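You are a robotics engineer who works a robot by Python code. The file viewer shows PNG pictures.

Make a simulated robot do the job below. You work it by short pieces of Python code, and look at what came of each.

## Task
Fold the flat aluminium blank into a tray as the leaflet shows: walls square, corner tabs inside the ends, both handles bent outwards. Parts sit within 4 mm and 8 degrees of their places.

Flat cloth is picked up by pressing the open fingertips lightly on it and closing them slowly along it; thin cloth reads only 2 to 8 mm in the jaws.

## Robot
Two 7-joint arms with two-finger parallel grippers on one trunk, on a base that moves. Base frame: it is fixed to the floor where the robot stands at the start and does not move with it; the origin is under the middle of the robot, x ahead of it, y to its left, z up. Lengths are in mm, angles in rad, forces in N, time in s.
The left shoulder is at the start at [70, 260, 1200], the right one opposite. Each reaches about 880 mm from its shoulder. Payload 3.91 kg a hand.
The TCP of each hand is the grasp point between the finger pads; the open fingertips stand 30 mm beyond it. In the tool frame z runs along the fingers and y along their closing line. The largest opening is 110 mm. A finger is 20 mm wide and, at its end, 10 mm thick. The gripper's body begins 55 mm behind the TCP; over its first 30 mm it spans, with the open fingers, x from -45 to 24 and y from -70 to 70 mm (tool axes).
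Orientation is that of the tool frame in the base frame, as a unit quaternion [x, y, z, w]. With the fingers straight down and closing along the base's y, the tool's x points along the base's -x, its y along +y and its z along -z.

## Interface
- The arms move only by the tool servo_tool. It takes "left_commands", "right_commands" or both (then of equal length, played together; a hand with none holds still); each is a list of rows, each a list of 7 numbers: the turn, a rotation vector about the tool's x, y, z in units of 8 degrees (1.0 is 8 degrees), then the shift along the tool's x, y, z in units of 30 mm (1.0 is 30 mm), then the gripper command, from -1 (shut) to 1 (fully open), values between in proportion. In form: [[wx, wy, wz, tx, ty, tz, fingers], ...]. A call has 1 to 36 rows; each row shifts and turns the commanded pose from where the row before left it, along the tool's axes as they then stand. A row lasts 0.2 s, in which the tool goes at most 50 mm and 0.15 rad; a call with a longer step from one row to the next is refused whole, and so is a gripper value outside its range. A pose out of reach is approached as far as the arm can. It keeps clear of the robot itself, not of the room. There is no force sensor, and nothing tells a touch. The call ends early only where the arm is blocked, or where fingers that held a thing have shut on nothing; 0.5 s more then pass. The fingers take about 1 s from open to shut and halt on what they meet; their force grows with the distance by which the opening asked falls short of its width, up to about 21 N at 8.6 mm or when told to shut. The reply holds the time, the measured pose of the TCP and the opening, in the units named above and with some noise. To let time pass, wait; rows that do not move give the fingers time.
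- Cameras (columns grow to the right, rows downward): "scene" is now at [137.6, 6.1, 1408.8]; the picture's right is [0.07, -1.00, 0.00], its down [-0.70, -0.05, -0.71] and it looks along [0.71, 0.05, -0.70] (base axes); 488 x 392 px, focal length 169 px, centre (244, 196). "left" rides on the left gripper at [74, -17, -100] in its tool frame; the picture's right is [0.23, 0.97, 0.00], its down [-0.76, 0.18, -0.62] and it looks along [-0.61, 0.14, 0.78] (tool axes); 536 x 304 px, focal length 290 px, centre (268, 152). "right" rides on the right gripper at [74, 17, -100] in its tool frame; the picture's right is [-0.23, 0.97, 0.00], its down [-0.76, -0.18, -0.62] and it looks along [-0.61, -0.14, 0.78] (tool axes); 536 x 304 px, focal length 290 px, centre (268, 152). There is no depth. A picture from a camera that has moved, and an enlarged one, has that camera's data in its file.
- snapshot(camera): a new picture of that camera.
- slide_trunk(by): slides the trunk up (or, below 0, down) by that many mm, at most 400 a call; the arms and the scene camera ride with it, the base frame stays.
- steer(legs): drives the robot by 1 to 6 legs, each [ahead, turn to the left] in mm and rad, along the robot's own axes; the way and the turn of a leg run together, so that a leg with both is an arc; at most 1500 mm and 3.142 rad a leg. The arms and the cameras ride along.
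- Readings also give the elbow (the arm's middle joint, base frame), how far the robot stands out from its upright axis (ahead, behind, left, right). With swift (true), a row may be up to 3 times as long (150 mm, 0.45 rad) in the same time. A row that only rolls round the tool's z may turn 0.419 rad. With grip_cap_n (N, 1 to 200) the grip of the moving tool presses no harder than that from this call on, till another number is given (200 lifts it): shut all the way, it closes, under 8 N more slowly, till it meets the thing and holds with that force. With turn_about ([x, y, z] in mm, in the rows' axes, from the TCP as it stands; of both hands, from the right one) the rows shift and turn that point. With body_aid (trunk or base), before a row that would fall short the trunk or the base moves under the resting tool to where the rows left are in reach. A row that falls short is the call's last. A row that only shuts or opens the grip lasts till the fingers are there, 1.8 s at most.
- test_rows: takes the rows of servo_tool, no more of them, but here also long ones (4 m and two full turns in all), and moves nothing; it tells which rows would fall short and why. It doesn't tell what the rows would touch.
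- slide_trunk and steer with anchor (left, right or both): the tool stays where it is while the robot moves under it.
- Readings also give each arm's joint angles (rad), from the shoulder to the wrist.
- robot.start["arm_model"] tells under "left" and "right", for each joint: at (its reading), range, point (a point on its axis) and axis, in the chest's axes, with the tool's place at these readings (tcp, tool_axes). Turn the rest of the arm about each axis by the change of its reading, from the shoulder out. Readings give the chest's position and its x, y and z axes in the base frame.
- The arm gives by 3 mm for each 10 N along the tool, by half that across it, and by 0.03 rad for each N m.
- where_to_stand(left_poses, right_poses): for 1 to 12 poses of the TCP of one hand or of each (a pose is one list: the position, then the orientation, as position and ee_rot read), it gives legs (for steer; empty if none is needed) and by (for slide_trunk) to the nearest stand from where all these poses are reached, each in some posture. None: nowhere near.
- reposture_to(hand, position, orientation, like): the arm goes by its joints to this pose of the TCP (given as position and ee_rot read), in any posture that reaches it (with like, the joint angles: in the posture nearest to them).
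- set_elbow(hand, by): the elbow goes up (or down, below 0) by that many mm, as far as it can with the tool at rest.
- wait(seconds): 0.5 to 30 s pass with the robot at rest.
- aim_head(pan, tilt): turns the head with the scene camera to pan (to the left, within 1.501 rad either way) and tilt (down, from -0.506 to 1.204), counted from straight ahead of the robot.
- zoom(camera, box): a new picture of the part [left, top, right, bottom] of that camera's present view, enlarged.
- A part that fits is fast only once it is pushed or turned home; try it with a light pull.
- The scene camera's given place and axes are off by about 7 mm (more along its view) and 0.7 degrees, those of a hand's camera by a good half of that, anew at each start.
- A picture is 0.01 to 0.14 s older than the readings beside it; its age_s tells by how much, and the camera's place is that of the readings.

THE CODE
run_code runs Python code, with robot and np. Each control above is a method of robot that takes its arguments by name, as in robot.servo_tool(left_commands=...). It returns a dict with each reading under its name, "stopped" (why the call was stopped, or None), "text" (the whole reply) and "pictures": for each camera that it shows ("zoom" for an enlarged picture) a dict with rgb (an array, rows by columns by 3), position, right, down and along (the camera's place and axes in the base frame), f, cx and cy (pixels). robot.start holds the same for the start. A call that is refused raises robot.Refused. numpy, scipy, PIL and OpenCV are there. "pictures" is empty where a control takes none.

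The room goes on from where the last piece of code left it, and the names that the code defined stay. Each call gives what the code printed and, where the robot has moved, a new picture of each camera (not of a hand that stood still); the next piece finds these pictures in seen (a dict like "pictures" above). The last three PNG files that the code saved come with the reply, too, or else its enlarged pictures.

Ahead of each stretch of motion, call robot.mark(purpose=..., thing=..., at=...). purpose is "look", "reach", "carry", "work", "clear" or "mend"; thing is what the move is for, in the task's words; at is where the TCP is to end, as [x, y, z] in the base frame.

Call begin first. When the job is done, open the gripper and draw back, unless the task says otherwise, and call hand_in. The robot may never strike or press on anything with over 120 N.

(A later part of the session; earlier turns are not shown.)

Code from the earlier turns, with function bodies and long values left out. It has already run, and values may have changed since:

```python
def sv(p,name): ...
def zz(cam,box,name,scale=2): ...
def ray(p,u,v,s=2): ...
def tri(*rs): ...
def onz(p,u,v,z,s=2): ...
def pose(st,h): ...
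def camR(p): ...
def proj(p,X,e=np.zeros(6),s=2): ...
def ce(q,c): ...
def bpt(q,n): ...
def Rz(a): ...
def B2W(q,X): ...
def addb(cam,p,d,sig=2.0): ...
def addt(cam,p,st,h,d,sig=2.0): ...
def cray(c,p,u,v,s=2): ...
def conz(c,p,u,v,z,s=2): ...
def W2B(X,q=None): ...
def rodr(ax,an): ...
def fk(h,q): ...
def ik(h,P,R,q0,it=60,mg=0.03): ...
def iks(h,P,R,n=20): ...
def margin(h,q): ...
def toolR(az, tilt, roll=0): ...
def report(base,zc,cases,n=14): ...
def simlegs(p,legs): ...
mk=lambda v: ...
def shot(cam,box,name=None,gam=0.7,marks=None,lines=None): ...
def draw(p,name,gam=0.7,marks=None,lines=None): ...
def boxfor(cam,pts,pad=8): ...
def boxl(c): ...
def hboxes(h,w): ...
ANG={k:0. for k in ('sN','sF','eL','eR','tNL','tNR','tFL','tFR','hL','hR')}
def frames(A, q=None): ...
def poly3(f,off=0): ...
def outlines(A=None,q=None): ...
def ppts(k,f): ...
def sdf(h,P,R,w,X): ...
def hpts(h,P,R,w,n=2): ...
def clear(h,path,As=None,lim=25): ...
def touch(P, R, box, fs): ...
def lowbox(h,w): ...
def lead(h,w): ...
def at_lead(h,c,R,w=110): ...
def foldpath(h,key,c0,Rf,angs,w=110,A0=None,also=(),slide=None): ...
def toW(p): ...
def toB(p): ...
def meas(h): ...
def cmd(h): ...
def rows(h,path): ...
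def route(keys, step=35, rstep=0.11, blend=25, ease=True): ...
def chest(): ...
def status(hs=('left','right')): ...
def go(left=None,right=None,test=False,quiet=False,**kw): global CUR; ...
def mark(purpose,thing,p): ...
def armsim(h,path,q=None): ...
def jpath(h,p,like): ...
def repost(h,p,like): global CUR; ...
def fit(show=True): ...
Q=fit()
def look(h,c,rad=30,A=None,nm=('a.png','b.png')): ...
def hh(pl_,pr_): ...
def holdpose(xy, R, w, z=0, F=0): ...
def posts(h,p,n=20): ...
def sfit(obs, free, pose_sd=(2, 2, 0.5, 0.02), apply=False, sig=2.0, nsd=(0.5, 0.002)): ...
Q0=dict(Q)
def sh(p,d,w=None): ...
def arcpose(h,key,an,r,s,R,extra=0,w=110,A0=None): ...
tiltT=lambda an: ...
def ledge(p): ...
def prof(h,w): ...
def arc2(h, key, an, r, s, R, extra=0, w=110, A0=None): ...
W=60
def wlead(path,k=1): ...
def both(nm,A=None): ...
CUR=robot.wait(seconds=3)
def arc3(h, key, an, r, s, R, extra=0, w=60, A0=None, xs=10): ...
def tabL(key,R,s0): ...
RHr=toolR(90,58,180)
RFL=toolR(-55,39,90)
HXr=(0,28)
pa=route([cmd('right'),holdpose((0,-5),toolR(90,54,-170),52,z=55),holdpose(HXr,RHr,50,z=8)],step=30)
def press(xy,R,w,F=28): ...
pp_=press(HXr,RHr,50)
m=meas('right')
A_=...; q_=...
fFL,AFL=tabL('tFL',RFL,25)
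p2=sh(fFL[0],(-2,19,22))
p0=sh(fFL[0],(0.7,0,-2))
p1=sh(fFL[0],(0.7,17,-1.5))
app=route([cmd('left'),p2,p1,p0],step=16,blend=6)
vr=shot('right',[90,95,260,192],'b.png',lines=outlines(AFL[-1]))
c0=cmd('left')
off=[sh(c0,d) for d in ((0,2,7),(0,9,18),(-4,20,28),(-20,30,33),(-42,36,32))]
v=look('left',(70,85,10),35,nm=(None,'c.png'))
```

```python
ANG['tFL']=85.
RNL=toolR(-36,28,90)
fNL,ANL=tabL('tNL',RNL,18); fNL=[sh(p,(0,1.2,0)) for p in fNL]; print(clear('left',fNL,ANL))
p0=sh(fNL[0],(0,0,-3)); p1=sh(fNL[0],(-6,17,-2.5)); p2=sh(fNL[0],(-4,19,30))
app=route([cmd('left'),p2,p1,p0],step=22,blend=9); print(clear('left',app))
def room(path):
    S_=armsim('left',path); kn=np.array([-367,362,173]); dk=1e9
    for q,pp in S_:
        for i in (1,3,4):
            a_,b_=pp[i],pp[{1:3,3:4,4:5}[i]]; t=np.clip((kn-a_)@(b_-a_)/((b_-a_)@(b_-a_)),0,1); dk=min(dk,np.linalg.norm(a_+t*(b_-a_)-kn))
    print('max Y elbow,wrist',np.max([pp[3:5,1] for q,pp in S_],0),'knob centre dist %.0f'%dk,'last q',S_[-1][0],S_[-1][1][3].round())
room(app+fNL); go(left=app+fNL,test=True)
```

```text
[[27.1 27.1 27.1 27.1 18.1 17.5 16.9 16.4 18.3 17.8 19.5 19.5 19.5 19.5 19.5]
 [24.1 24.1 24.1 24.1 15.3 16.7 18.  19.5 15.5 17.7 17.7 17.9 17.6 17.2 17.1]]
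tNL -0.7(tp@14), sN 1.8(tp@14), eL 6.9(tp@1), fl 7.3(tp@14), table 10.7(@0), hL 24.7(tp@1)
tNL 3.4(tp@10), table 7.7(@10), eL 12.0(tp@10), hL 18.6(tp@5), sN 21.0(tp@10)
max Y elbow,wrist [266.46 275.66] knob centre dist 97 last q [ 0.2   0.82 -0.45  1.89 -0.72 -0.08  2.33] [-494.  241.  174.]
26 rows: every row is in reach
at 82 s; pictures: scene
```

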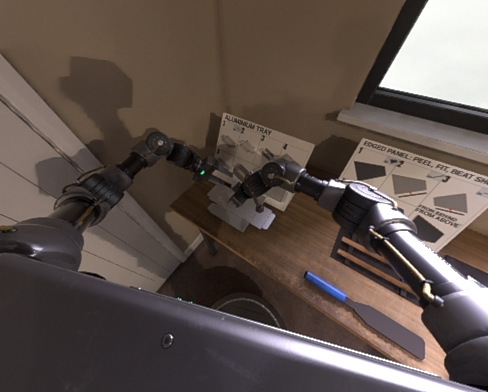

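```python
kk=shot('scene',[20,120,182,250],'a.png')
print(proj(kk,B2W(Q,[[-367,342,176],[-367,405,176]]),ce(Q,'scene')),proj(kk,[CUR['left_elbow']],ce(Q,'scene')))
for az,t in ((-25,28),(-18,28),(-25,36)):
    Rn=toolR(az,t,90); pA=at_lead('left',(-72,122,25),Rn,W); pB=at_lead('left',(-68,108,-8),Rn,W)
    pth=route([cmd('left'),at_lead('left',(0,108,40),Rn,W),pA,pB],step=22,blend=15); room(pth); print(np.array([pp[3] for q,pp in armsim('left',pth)]).T.round())
```

```text
[[381.48 508.  ]
 [322.17 454.16]] [[460.75 454.55]]
max Y elbow,wrist [256.45 270.11] knob centre dist 112 last q [ 0.07  0.84 -0.4   1.9  -0.55 -0.16  2.33] [-526.  234.  170.]
[[-335. -350. -367. -386. -406. -426. -446. -465. -484. -502. -518. -527. -528. -527. -526.]
 [ 255.  256.  256.  256.  254.  250.  244.  242.  245.  248.  250.  248.  243.  238.  234.]
 [ 233.  225.  216.  206.  196.  187.  178.  174.  177.  182.  186.  186.  180.  174.  170.]]
max Y elbow,wrist [256.04 269.64] knob centre dist 112 last q [ 0.01  0.81 -0.38  1.96 -0.45 -0.29  2.35] [-537.  222.  160.]
[[-335. -349. -365. -383. -401. -420. -438. -455. -473. -492. -510. -527. -537. -538. -537. -537.]
 [ 255.  256.  256.  255.  253.  249.  244.  236.  233.  235.  238.  240.  238.  232.  226.  222.]
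 [ 233.  225.  216.  207.  197.  188.  178.  168.  164.  167.  172.  177.  177.  171.  165.  160.]]
max Y elbow,wrist [262.9  268.96] knob centre dist 112 last q [ 0.19  0.86 -0.47  1.93 -0.67 -0.3   2.46] [-500.  248.  182.]
[[-334. -348. -364. -380. -397. -414. -430. -449. -469. -488. -499. -502. -501. -500.]
 [ 255.  256.  257.  257.  256.  254.  253.  256.  260.  263.  263.  258.  252.  248.]
 [ 233.  226.  218.  210.  202.  195.  190.  191.  195.  199.  200.  194.  187.  182.]]
at 82 s; pictures: a.png
```

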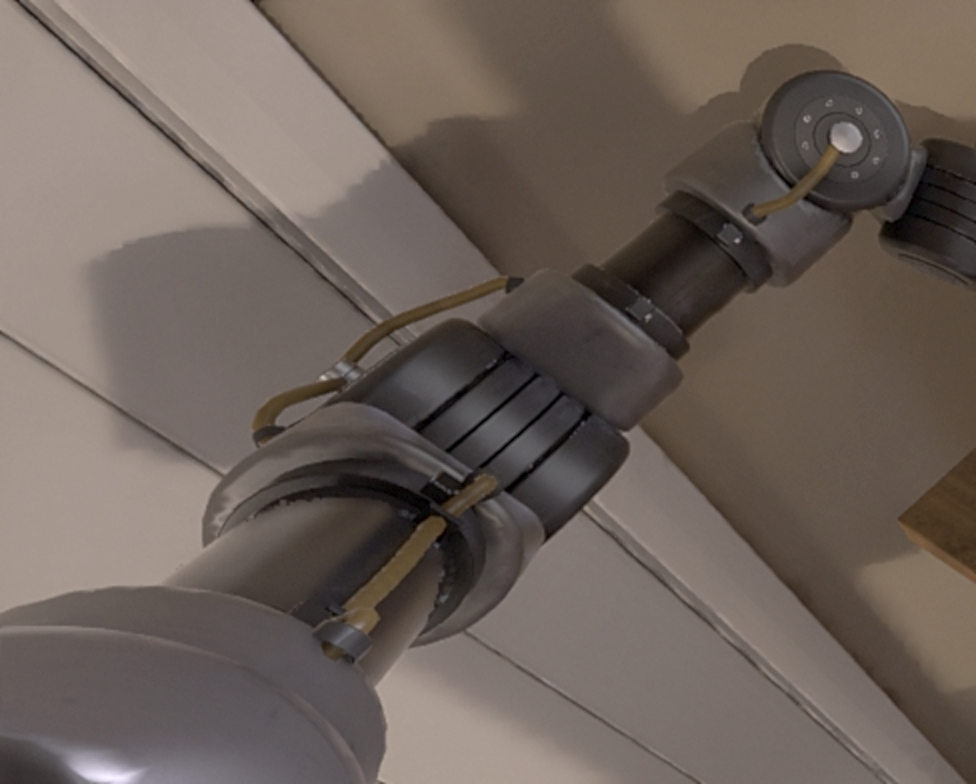

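```python
RNL=toolR(-30,28,90)
fNL,ANL=tabL('tNL',RNL,18); fNL=[sh(p,(0,1.0,0)) for p in fNL]; print(clear('left',fNL,ANL))
p0=sh(fNL[0],(0,0,-3)); p1=sh(fNL[0],(-8,17,-2.5)); p2=sh(fNL[0],(-6,20,48))
kn=np.array([-367,362,173])
for like in ([0.05,0.5,0.05,1.85,-1.1,-0.25,2.25],[0.05,0.3,0.2,1.85,-1.25,-0.35,2.15]):
    qL,path,el=jpath('left',p2,like); path=[(p[0],p[1],W) for p in path]
    print(qL,el[:,3].T.round(),np.linalg.norm(el[:,3]-kn,axis=1).round(),clear('left',path,lim=60),hh(path,[cmd('right')]))
```

```text
[[29.5 29.5 29.5 29.5 18.1 17.5 16.9 16.4 18.4 18.  19.8 19.8 19.8 19.8 19.8]
 [24.1 24.1 24.1 24.1 14.4 16.2 18.  19.5 15.6 17.8 18.1 18.3 18.  17.7 17.6]]
tNL -0.6(tp@14), sN 1.9(tp@14), eL 8.9(tp@1), fl 9.1(tp@14), table 9.7(@0)
[ 0.1   0.61  0.11  1.88 -1.17 -0.16  2.3 ] [[-327. -335. -344. -354. -364. -375. -386. -398. -411. -424. -437. -451. -465. -479. -494.]
 [ 255.  251.  247.  243.  239.  234.  230.  225.  220.  215.  210.  205.  200.  194.  188.]
 [ 238.  227.  215.  205.  194.  185.  176.  167.  159.  152.  145.  139.  134.  129.  126.]] [132. 127. 125. 124. 125. 128. 134. 140. 149. 159. 169. 181. 194. 207. 220.] eL 31.7(tp@12), tNL 32.1(tp@12), fl 32.2(tp@5), hL 34.2(tp@12), tFL 36.1(tp@1), sN 36.3(tp@10), sF 44.9(tp@2), table 57.7(@14) (np.float64(26.4), 'L:tm', 'R:mot', 5)
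[ 0.13  0.47  0.27  1.86 -1.37 -0.23  2.25] [[-327. -332. -339. -346. -354. -362. -372. -382. -392. -404. -416. -428. -441. -455. -469.]
 [ 255.  249.  243.  237.  231.  224.  218.  211.  204.  196.  189.  181.  172.  164.  156.]
 [ 238.  226.  214.  202.  190.  179.  169.  158.  149.  139.  131.  123.  115.  109.  103.]] [132. 129. 129. 130. 133. 138. 144. 153. 162. 173. 185. 198. 212. 226. 241.] eL 34.2(tp@0), tFL 35.0(tp@1), tNL 35.8(tp@13), fl 37.0(tp@1), hL 38.0(tp@13), sN 43.2(tp@12), sF 45.4(tp@2), table 57.7(@14) (np.float64(16.3), 'L:tm', 'R:mot', 5)
at 82 s; pictures: none, as the robot has not moved
```

```python
qL,path,el=jpath('left',p2,[0.05,0.45,0.08,1.85,-1.13,-0.27,2.22])
mark('reach','near left corner tab',fNL[0]); repost('left',p2,qL)
v=look('left',(-70,95,0),35,nm=('a.png','b.png')); kk=shot('scene',[20,120,182,250],'c.png')
app=route([cmd('left'),p1,p0],step=20,blend=7); print(clear('left',app)); room(app+fNL)
```

```text
None
left tcp [-81.31 135.19  82.18] lead [-70.39 129.    41.77] err [-0.83 -1.13  2.12] rot err deg [ 0.04 -0.17  0.05] w 59.7 q [ 0.09  0.59  0.13  1.89 -1.2  -0.17  2.29] elbow [-490.  185.  122.]
tNL 3.1(tp@5), table 6.7(@5), eL 13.9(tp@5), sN 21.4(tp@5)
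max Y elbow,wrist [180.67 263.12] knob centre dist 122 last q [ 0.06  0.47  0.06  1.92 -1.13 -0.29  2.22] [-488.  142.   96.]
at 84 s; pictures: scene, left, a.png, b.png, c.png
```

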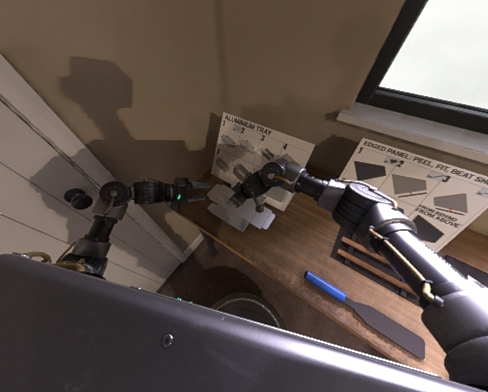

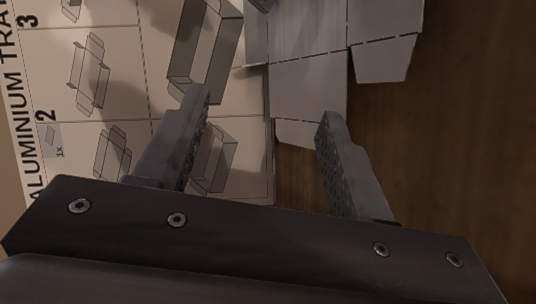

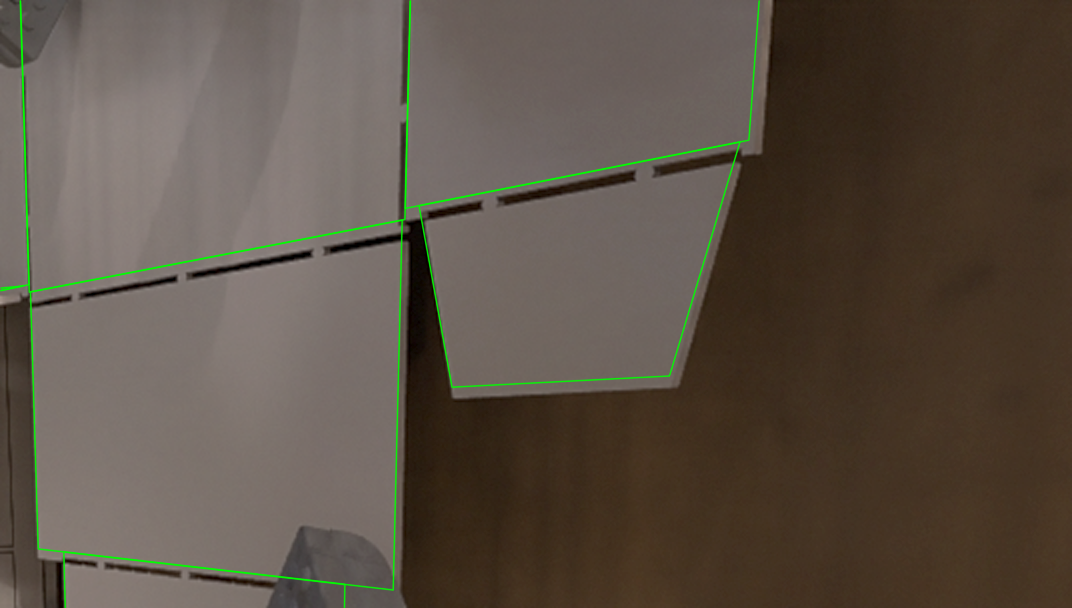

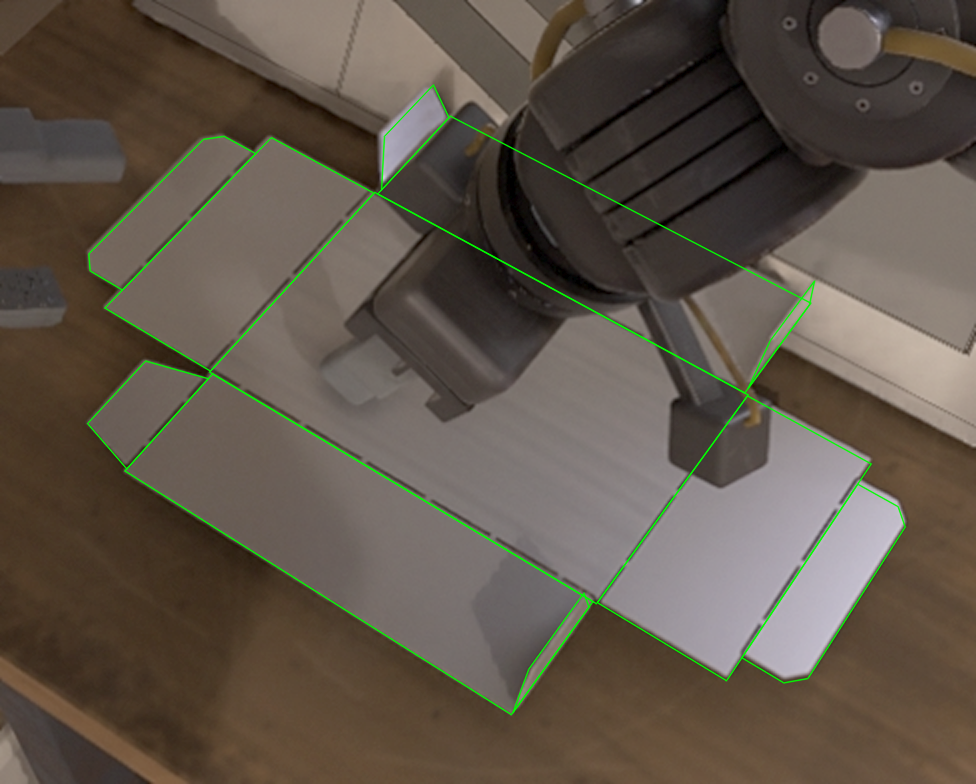

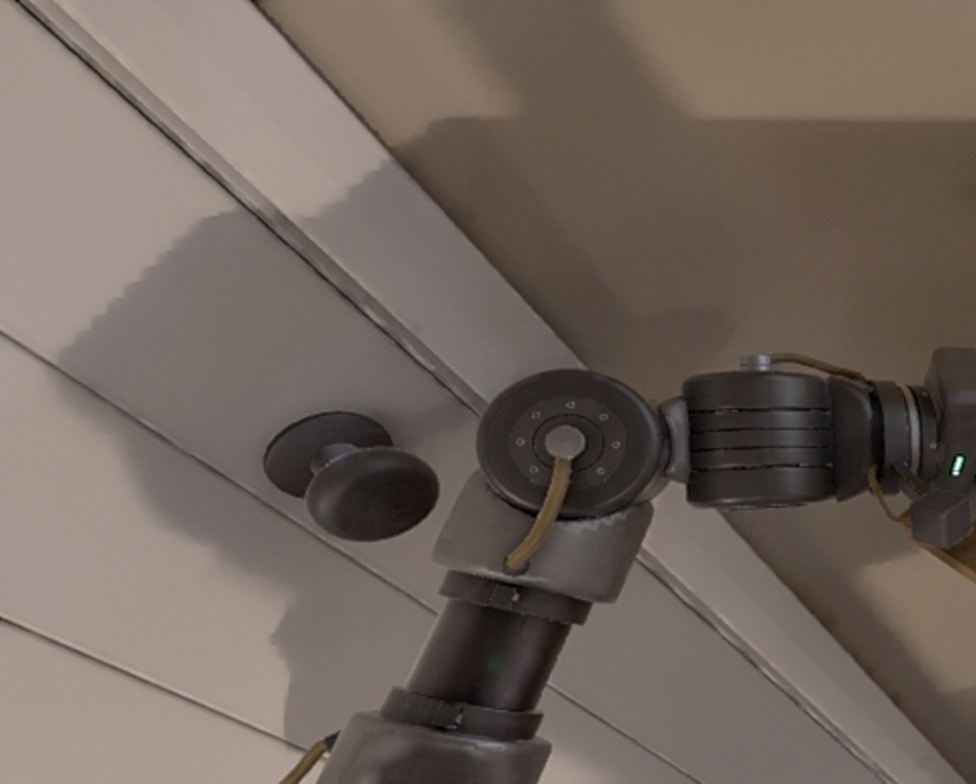

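```python
fNL=[sh(p,(0,1.0,0)) for p in fNL]
p0=sh(fNL[0],(0,0,-3.7)); p1=sh(fNL[0],(-8,17,-3.2))
app=route([cmd('left'),p1,p0],step=18,blend=6)
mark('work','fold the near left corner tab up and past upright',fNL[-1]); go(left=app+fNL)
va=look('left',(-70,75,10),35,ANL[-1],nm=('a.png',None))
c0=cmd('left'); off=[sh(c0,d) for d in ((0,2,7),(0,9,18),(-4,20,28),(-18,26,34),(-36,24,34))]
mark('clear','near left corner tab',off[-1]); go(left=off)
ANG['tNL']=86
v=look('left',(-70,85,10),35,nm=('b.png','c.png'))
```

```text
left tcp [-75.02  80.45  54.38] lead [-64.14  74.5   13.96] err [-3.35  0.5   3.73] rot err deg [ 0.39 -0.06  0.14] w 59.6 q [ 0.05  0.48  0.05  1.93 -1.12 -0.29  2.23] elbow [-490.  147.   99.]
left tcp [-107.38  105.99   84.28] lead [-96.49  99.76  43.87] err [ 0.29  2.05 -0.37] rot err deg [ 0.02 -0.13 -0.09] w 59.7 q [-0.    0.58  0.16  2.04 -1.19 -0.21  2.35] elbow [-515.  170.  114.]
at 91 s; pictures: scene, left, a.png, b.png, c.png
```

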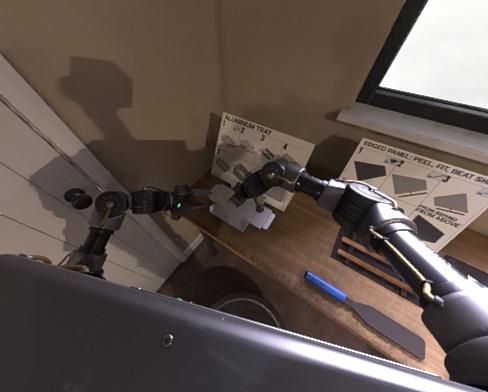

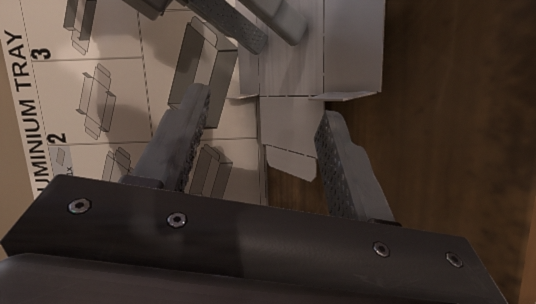

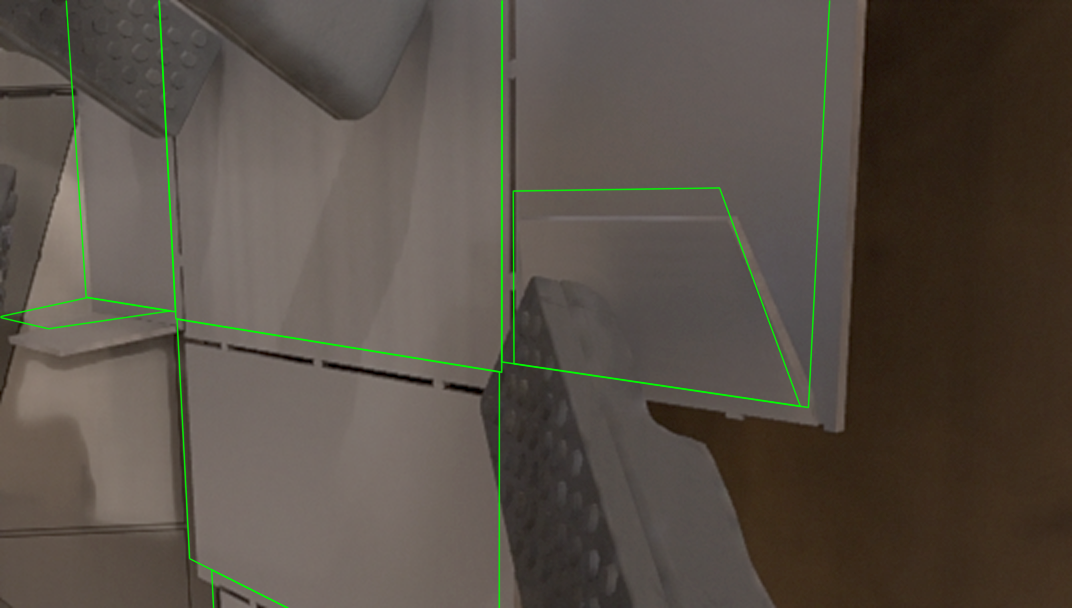

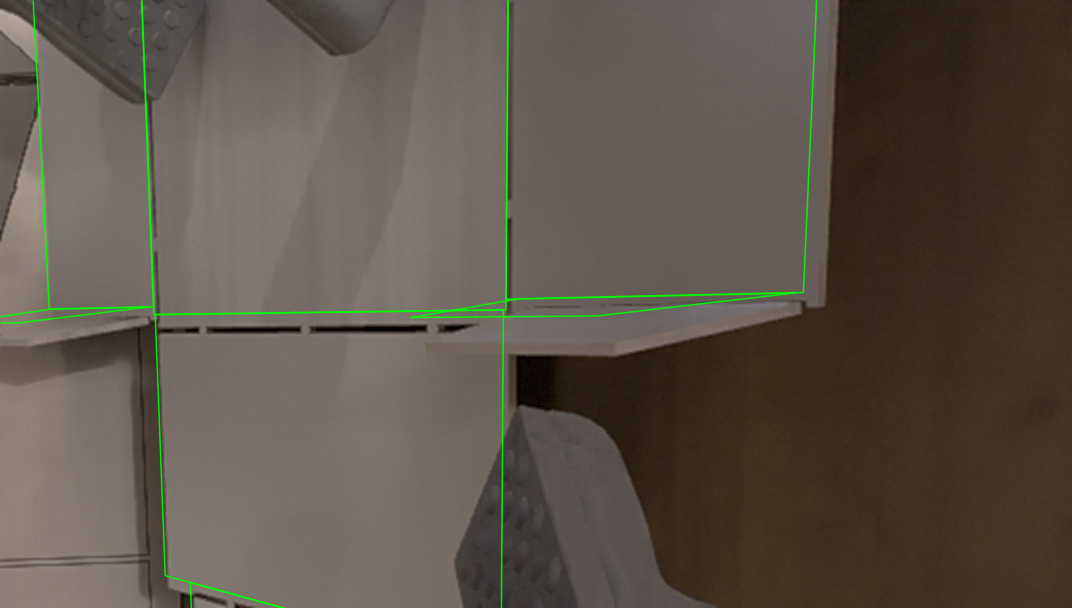

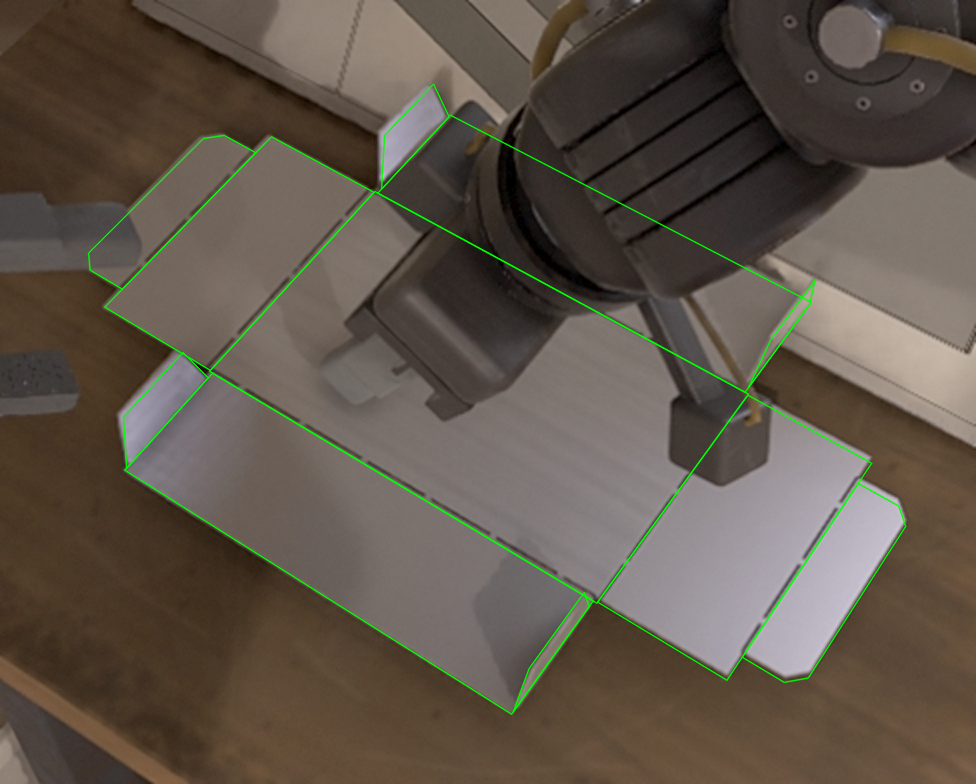

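```python
lz=shot('left',[215,60,395,162],'a.png',gam=.55); sb=both('b.png'); 
q_,A_=sfit([(v[0],'tNL',2,(615,351)),(v[0],'tNL',3,(427,347)),(v[0],'sN',2,(822,305)),(v[0],'fl',3,(511,325)),(v[0],'fl',2,(157,329)),(v[1],'fl',3,(208,371)),(v[1],'fl',0,(595,602)),(v[1],'sN',2,(124,471)),(v[1],'tNL',2,(118,415)),(v[1],'tFL',3,(380,132))],['tNL','sN','tFL'],nsd=(1.2,.003))
```

```text
shift [-0.92  1.21  0.01] yaw deg 0.28 {'tNL': '81.1±0.6', 'sN': '-2.0±0.4', 'tFL': '82.0±2.6'} res [ 1.1 -0.7 -1.7  0.8 -0.9  0.6  1.2 -0.7  0.4 -0.4 -0.  -0.3  0.5 -0.5  0.  -0.1 -0.4  0.5 -0.2  0.4]
at 91 s; pictures: a.png, b.png
```

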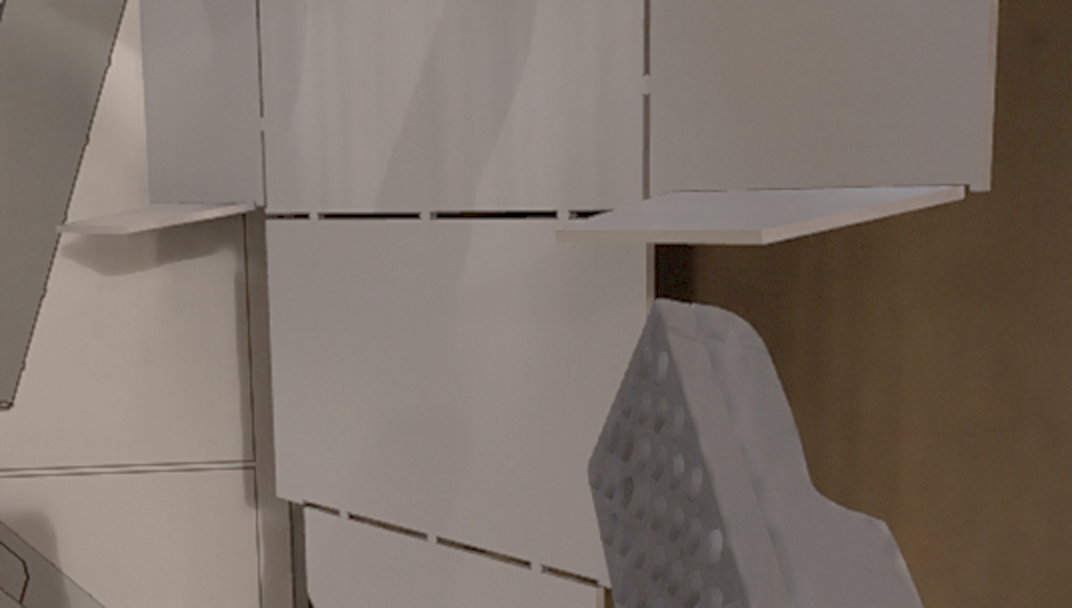

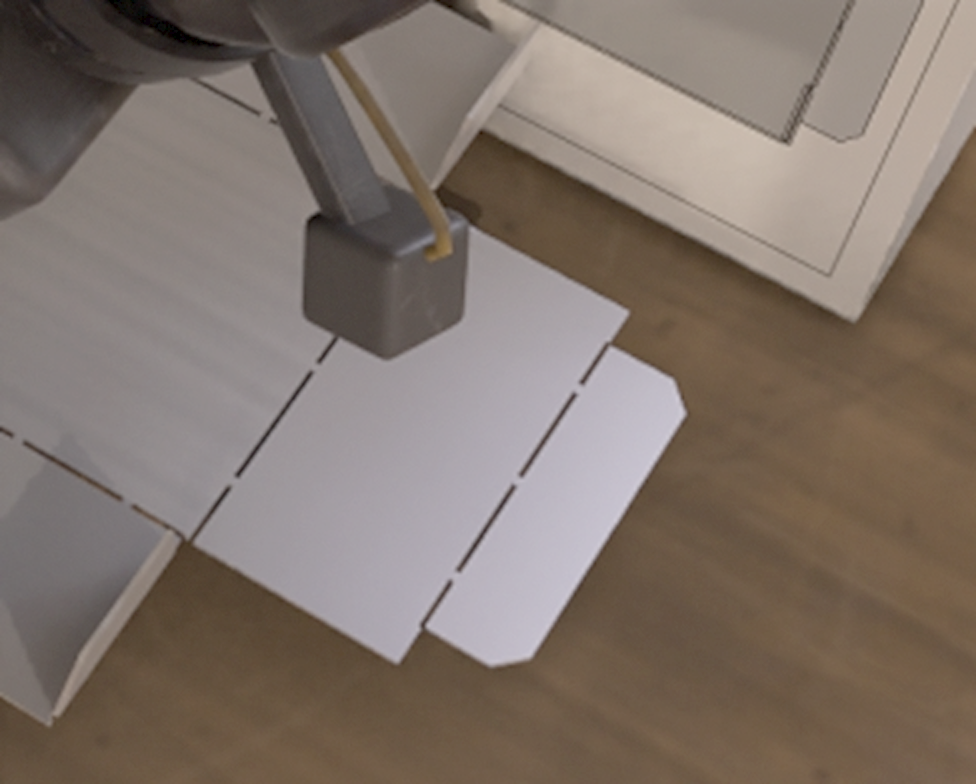

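```python
Q.update(q_); Q['cz']=Q0['cz']-0.3; ANG.update(A_); ANG.update(tNR=80.,tFR=81.)
RS=toolR(-28,28,90)
f=frames(ANG)['sN']; c0=f[0]+34*f[1]+40*f[2]-RS@[-10,0,0]+[0,0,-6]
f0,A0_,cs=foldpath('left','sN',c0,lambda a:RS,[-2,6,16,28,40],w=W); print(cs.T)
o=[arc3('left','sN',an,39.5,34,RS,e,W,xs=-10) for an,e in ((52,1),(64,1.5),(75,2),(85,2),(93,2),(98,2),(100,2))]
fS=f0+[x[0] for x in o]; AS=A0_+[x[1] for x in o]; print(np.array([x[2] for x in o]).T)
p0=sh(fS[0],(0,0,-3.5)); p1=sh(fS[0],(-19,4,-3)); p2=sh(fS[0],(-24,25,28))
app=route([cmd('left'),sh(cmd('left'),(-18,-12,-4)),p2,p1,p0],step=20,blend=8); print(clear('left',app)); print(clear('left',fS,AS),hh(fS,[meas('right')]),clear('right',[meas('right')]*len(AS),AS)); room(app+fS); go(left=app+fS,test=True)
```

```text
[[38.84 38.84 38.84 38.84 34.  ]
 [49.12 49.12 49.12 49.12 38.62]]
[[34.  34.  34.  34.  34.  34.  34. ]
 [39.5 39.5 39.5 39.5 39.5 39.5 39.5]]
sN 3.4(tp@8), table 6.5(@8), tNL 19.6(tp@0)
sN -0.7(tp@11), table 10.0(@0) (np.float64(-6.6), 'L:tm', 'R:rail', 8) fl 0.5(tp@0), sN 2.7(fp@11), sF 13.5(tm@0), tNR 16.9(cam@7)
max Y elbow,wrist [166.96 229.82] knob centre dist 143 last q [ 0.08  0.39  0.01  2.06 -1.15 -0.47  2.35] [-468.  118.   84.]
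21 rows: every row is in reach
at 91 s; pictures: scene
```

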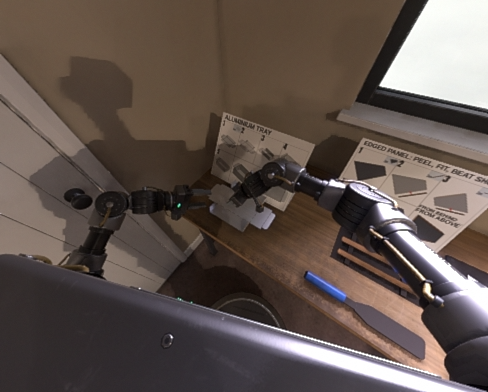

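```python
RS=toolR(-28,30,90)
c0=f[0]+34*f[1]+40*f[2]-RS@[-10,0,0]+[0,0,-6]
f0,A0_,cs=foldpath('left','sN',c0,lambda a:RS,[-2,6,16,28,40],w=0)
o=[arc3('left','sN',an,39,34,RS,e,0,xs=-10) for an,e in ((52,1),(64,1.5),(75,2),(85,2),(93,2),(98,2),(100,2))]
fS=f0+[x[0] for x in o]; AS=A0_+[x[1] for x in o]
p0=sh(fS[0],(0,0,-3.)); p1=sh(fS[0],(-19,4,-2.5)); p2=sh(fS[0],(-24,20,28))
app=wlead(route([cmd('left'),sh(cmd('left'),(-20,-14,-14),35),p2,p1,p0],step=18,blend=8)); print(clear('left',app)); d=hh(fS,[meas('right')]); print(clear('left',fS,AS),d); room(app+fS)
assert d[0]>8
mark('work','fold the near side wall up',fS[-1]); go(left=app+fS); status(('right',))
va=look('left',(-50,70,25),45,AS[-1],nm=('a.png','b.png')); vr=shot('right',[0,0,536,304],'c.png',lines=outlines(AS[-1]))
```

```text
sN -5.0(tm@10), table 6.7(@10), tNL 19.8(tp@0)
sN -5.0(tm@4), table 9.7(@0) (np.float64(2.8), 'L:tm', 'R:fp', 11)
max Y elbow,wrist [166.65 230.8 ] knob centre dist 142 last q [ 0.03  0.39  0.03  2.03 -1.13 -0.46  2.28] [-483.  113.   82.]
Traceback (most recent call last):
  File "code59", line 9, in <module>
    assert d[0]>8
           ^^^^^^
AssertionError
at 91 s; pictures: none, as the robot has not moved
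```

```python
WS=30; SS=46
c0=f[0]+SS*f[1]+40*f[2]-RS@[-10,0,0]+[0,0,-6]
f0,A0_,cs=foldpath('left','sN',c0,lambda a:RS,[-2,6,16,28,40],w=WS)
o=[arc3('left','sN',an,39,SS,RS,e,WS,xs=-10) for an,e in ((52,1),(64,1.5),(75,2),(85,2),(93,2),(98,2),(100,2))]
fS=f0+[x[0] for x in o]; AS=A0_+[x[1] for x in o]
p0=sh(fS[0],(0,0,-3.)); p1=sh(fS[0],(-19,4,-2.5)); p2=sh(fS[0],(-24,14,28))
app=wlead(route([cmd('left'),sh(cmd('left'),(-20,-12,-10),42),p2,p1,p0],step=18,blend=8)); print(clear('left',app)); d=hh(fS,[meas('right')]); print(clear('left',fS,AS),d); room(app+fS)
assert d[0]>8
mark('work','fold the near side wall up',fS[-1]); go(left=app+fS); status(('right',))
va=look('left',(-50,70,25),45,AS[-1],nm=('a.png','b.png')); vr=shot('right',[0,0,536,304],'c.png',lines=outlines(AS[-1]))
```

```text
sN 2.9(tp@9), table 6.7(@9), tNL 20.2(tp@0)
sN -0.7(tp@8), table 9.7(@0) (np.float64(7.6), 'L:tm', 'R:fp', 11)
max Y elbow,wrist [166.99 230.88] knob centre dist 142 last q [ 0.07  0.42  0.02  2.03 -1.16 -0.45  2.33] [-473.  126.   88.]
Traceback (most recent call last):
  File "code60", line 9, in <module>
    assert d[0]>8
           ^^^^^^
AssertionError
at 91 s; pictures: none, as the robot has not moved
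```

```python
mark('work','fold the near side wall up',fS[-1]); go(left=app+fS); status(('right',))
va=look('left',(-50,70,25),45,AS[-1],nm=('a.png','b.png')); vr=shot('right',[0,0,536,304],'c.png',lines=outlines(AS[-1]))
```

```text
left tcp [-66.46  46.34  64.78] lead [-50.28  37.48  36.82] err [-2.93  0.49 -0.85] rot err deg [-0.09  0.25 -0.42] w 29.8 q [ 0.07  0.42  0.02  2.03 -1.16 -0.45  2.34] elbow [-474.  130.   86.]
right tcp [ 3.26 21.67 30.28] lead [28.73 37.39  5.01] err [1.63 0.26 6.94] rot err deg [ 0.48 -0.07 -0.31] w 50.4 q [ 1.12 -0.06 -1.46  1.21 -0.91 -0.4   1.33] elbow [  12. -356.  267.]
at 95 s; pictures: scene, left, a.png, b.png, c.png
```

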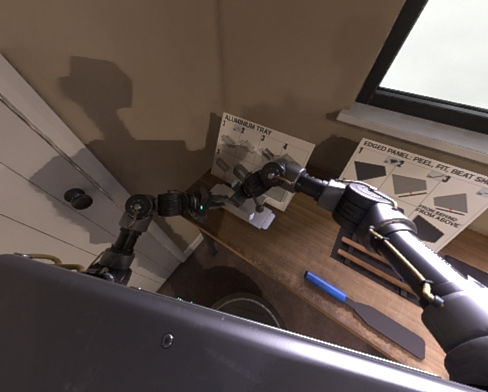

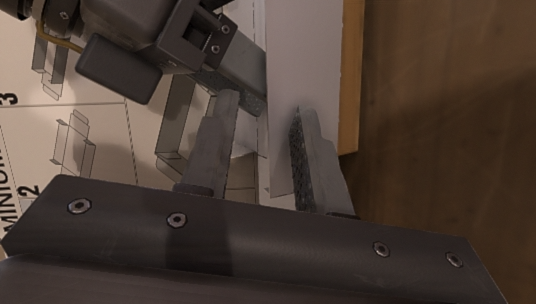

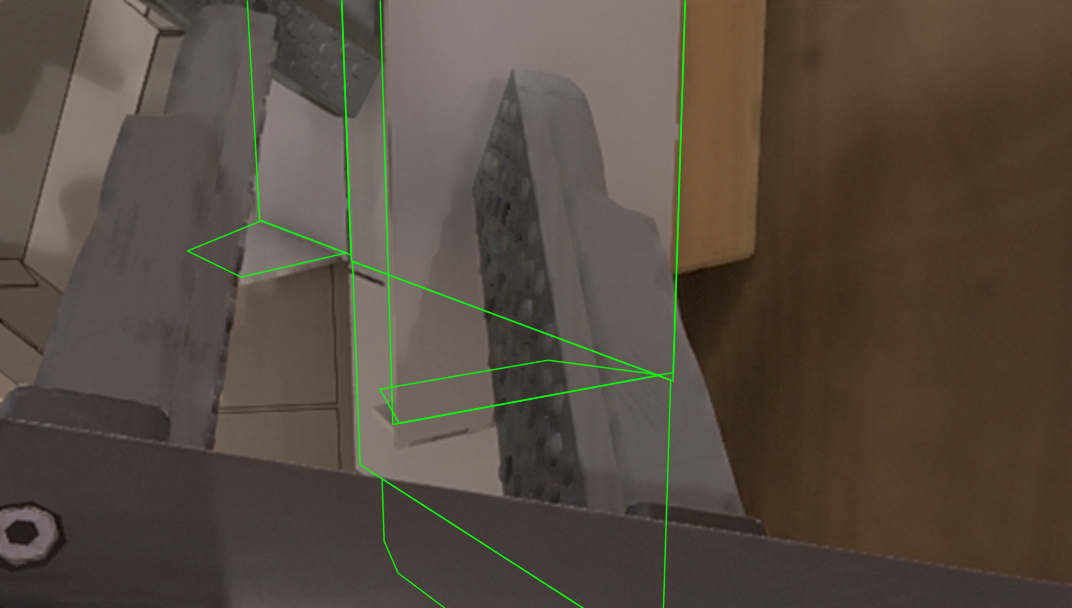

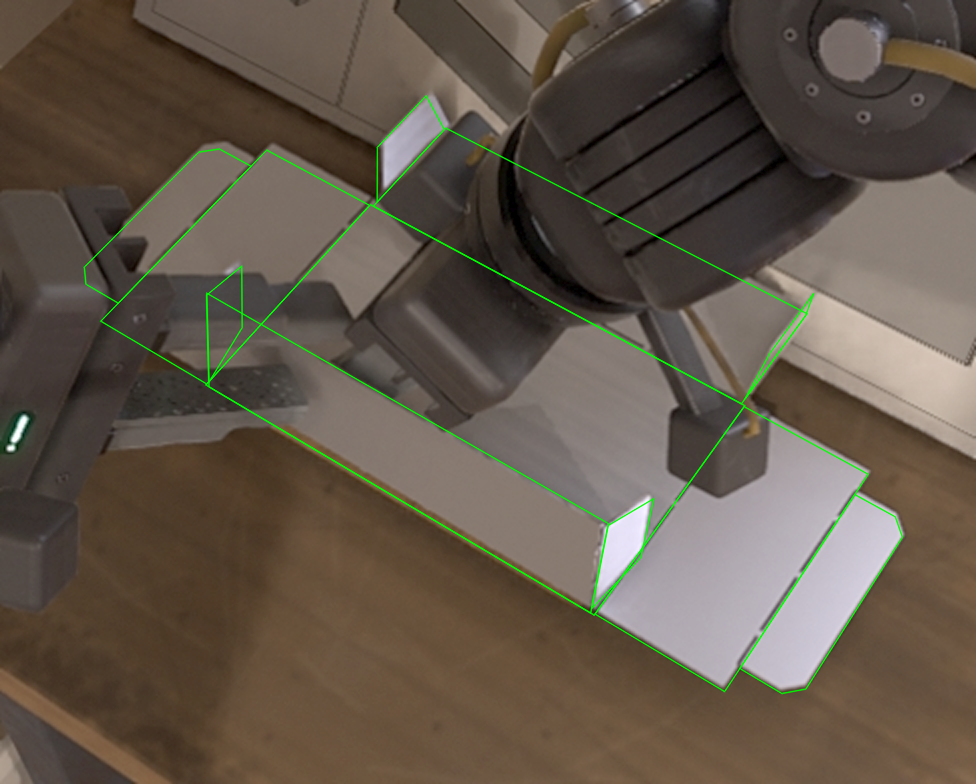

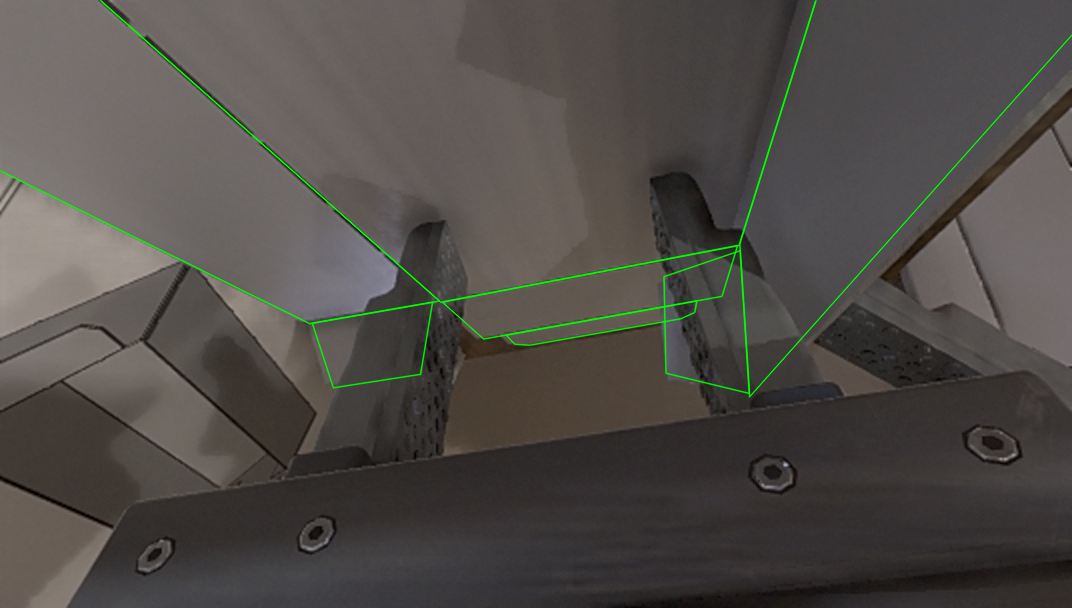

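```python
off=[arc3('left','sN',an,39,SS,RS,e,WS,xs=-10)[0] for an,e in ((94,0),(82,0),(68,0))]
mark('clear','near side wall',off[-1]); go(left=off)
ANG['sN']=90
v=look('left',(-50,70,25),45,nm=('a.png','b.png')); vr2=shot('right',[0,0,536,304],'c.png',lines=outlines())
```

```text
left tcp [-87.31  46.93  62.78] lead [-70.79  38.06  35.19] err [-0.46  1.08 -0.68] rot err deg [-0.21 -0.05  0.02] w 29.2 q [ 0.01  0.44  0.05  2.08 -1.15 -0.43  2.34] elbow [-498.  128.   89.]
at 97 s; pictures: scene, left, a.png, b.png, c.png
```

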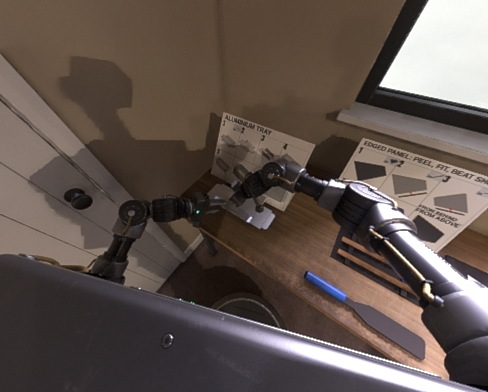

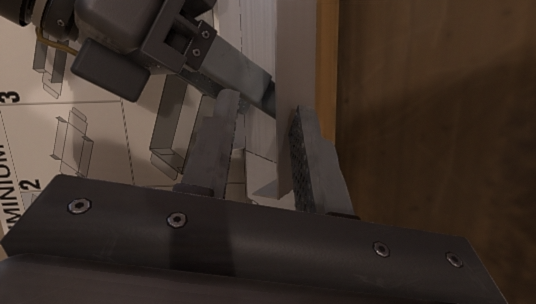

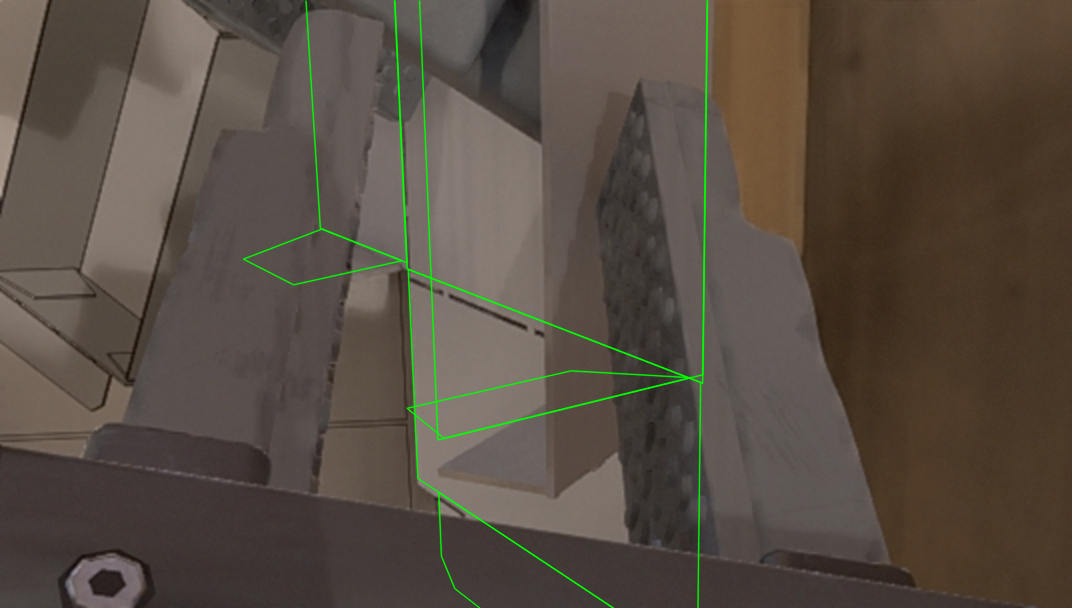

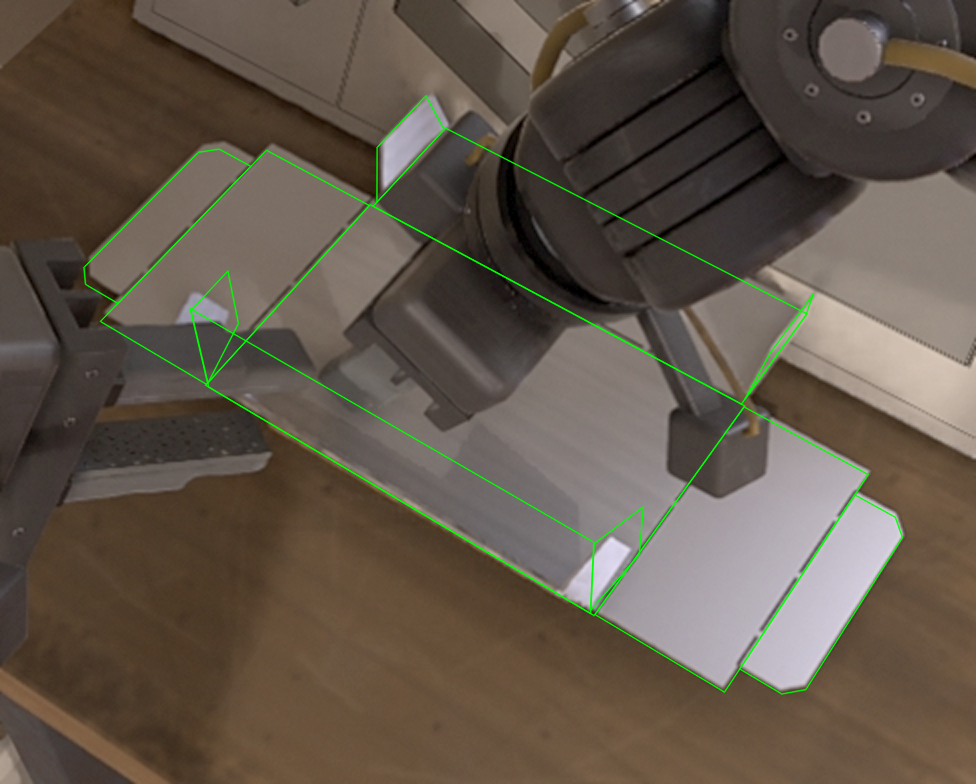

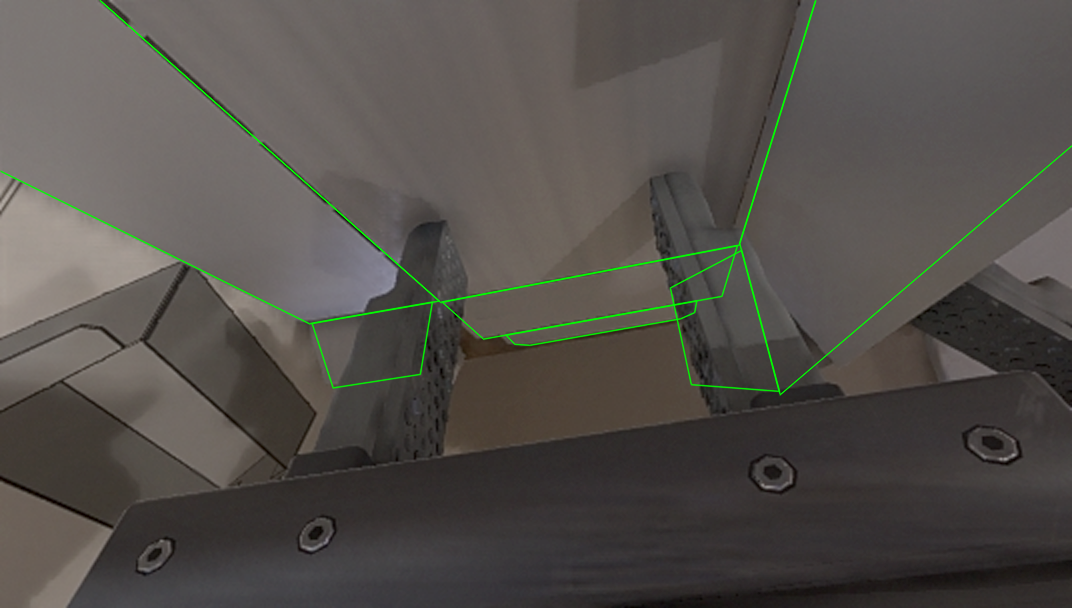

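```python
off=[arc3('left','sN',an,39,SS,RS,e,WS,xs=-10)[0] for an,e in ((55,0),(40,0))]
mark('clear','near side wall',off[-1]); go(left=off)
ANG['sN']=50
v=look('left',(-60,70,25),45,nm=('a.png','b.png')); vr3=shot('right',[0,0,536,304],'c.png',lines=outlines())
```

```text
left tcp [-101.45   45.65   51.78] lead [-84.91  36.7   24.3 ] err [ 0.52 -0.19 -0.39] rot err deg [-0.15 -0.04 -0.25] w 28.9 q [-0.05  0.44  0.07  2.09 -1.13 -0.4   2.29] elbow [-513.  122.   87.]
at 98 s; pictures: scene, left, a.png, b.png, c.png
```

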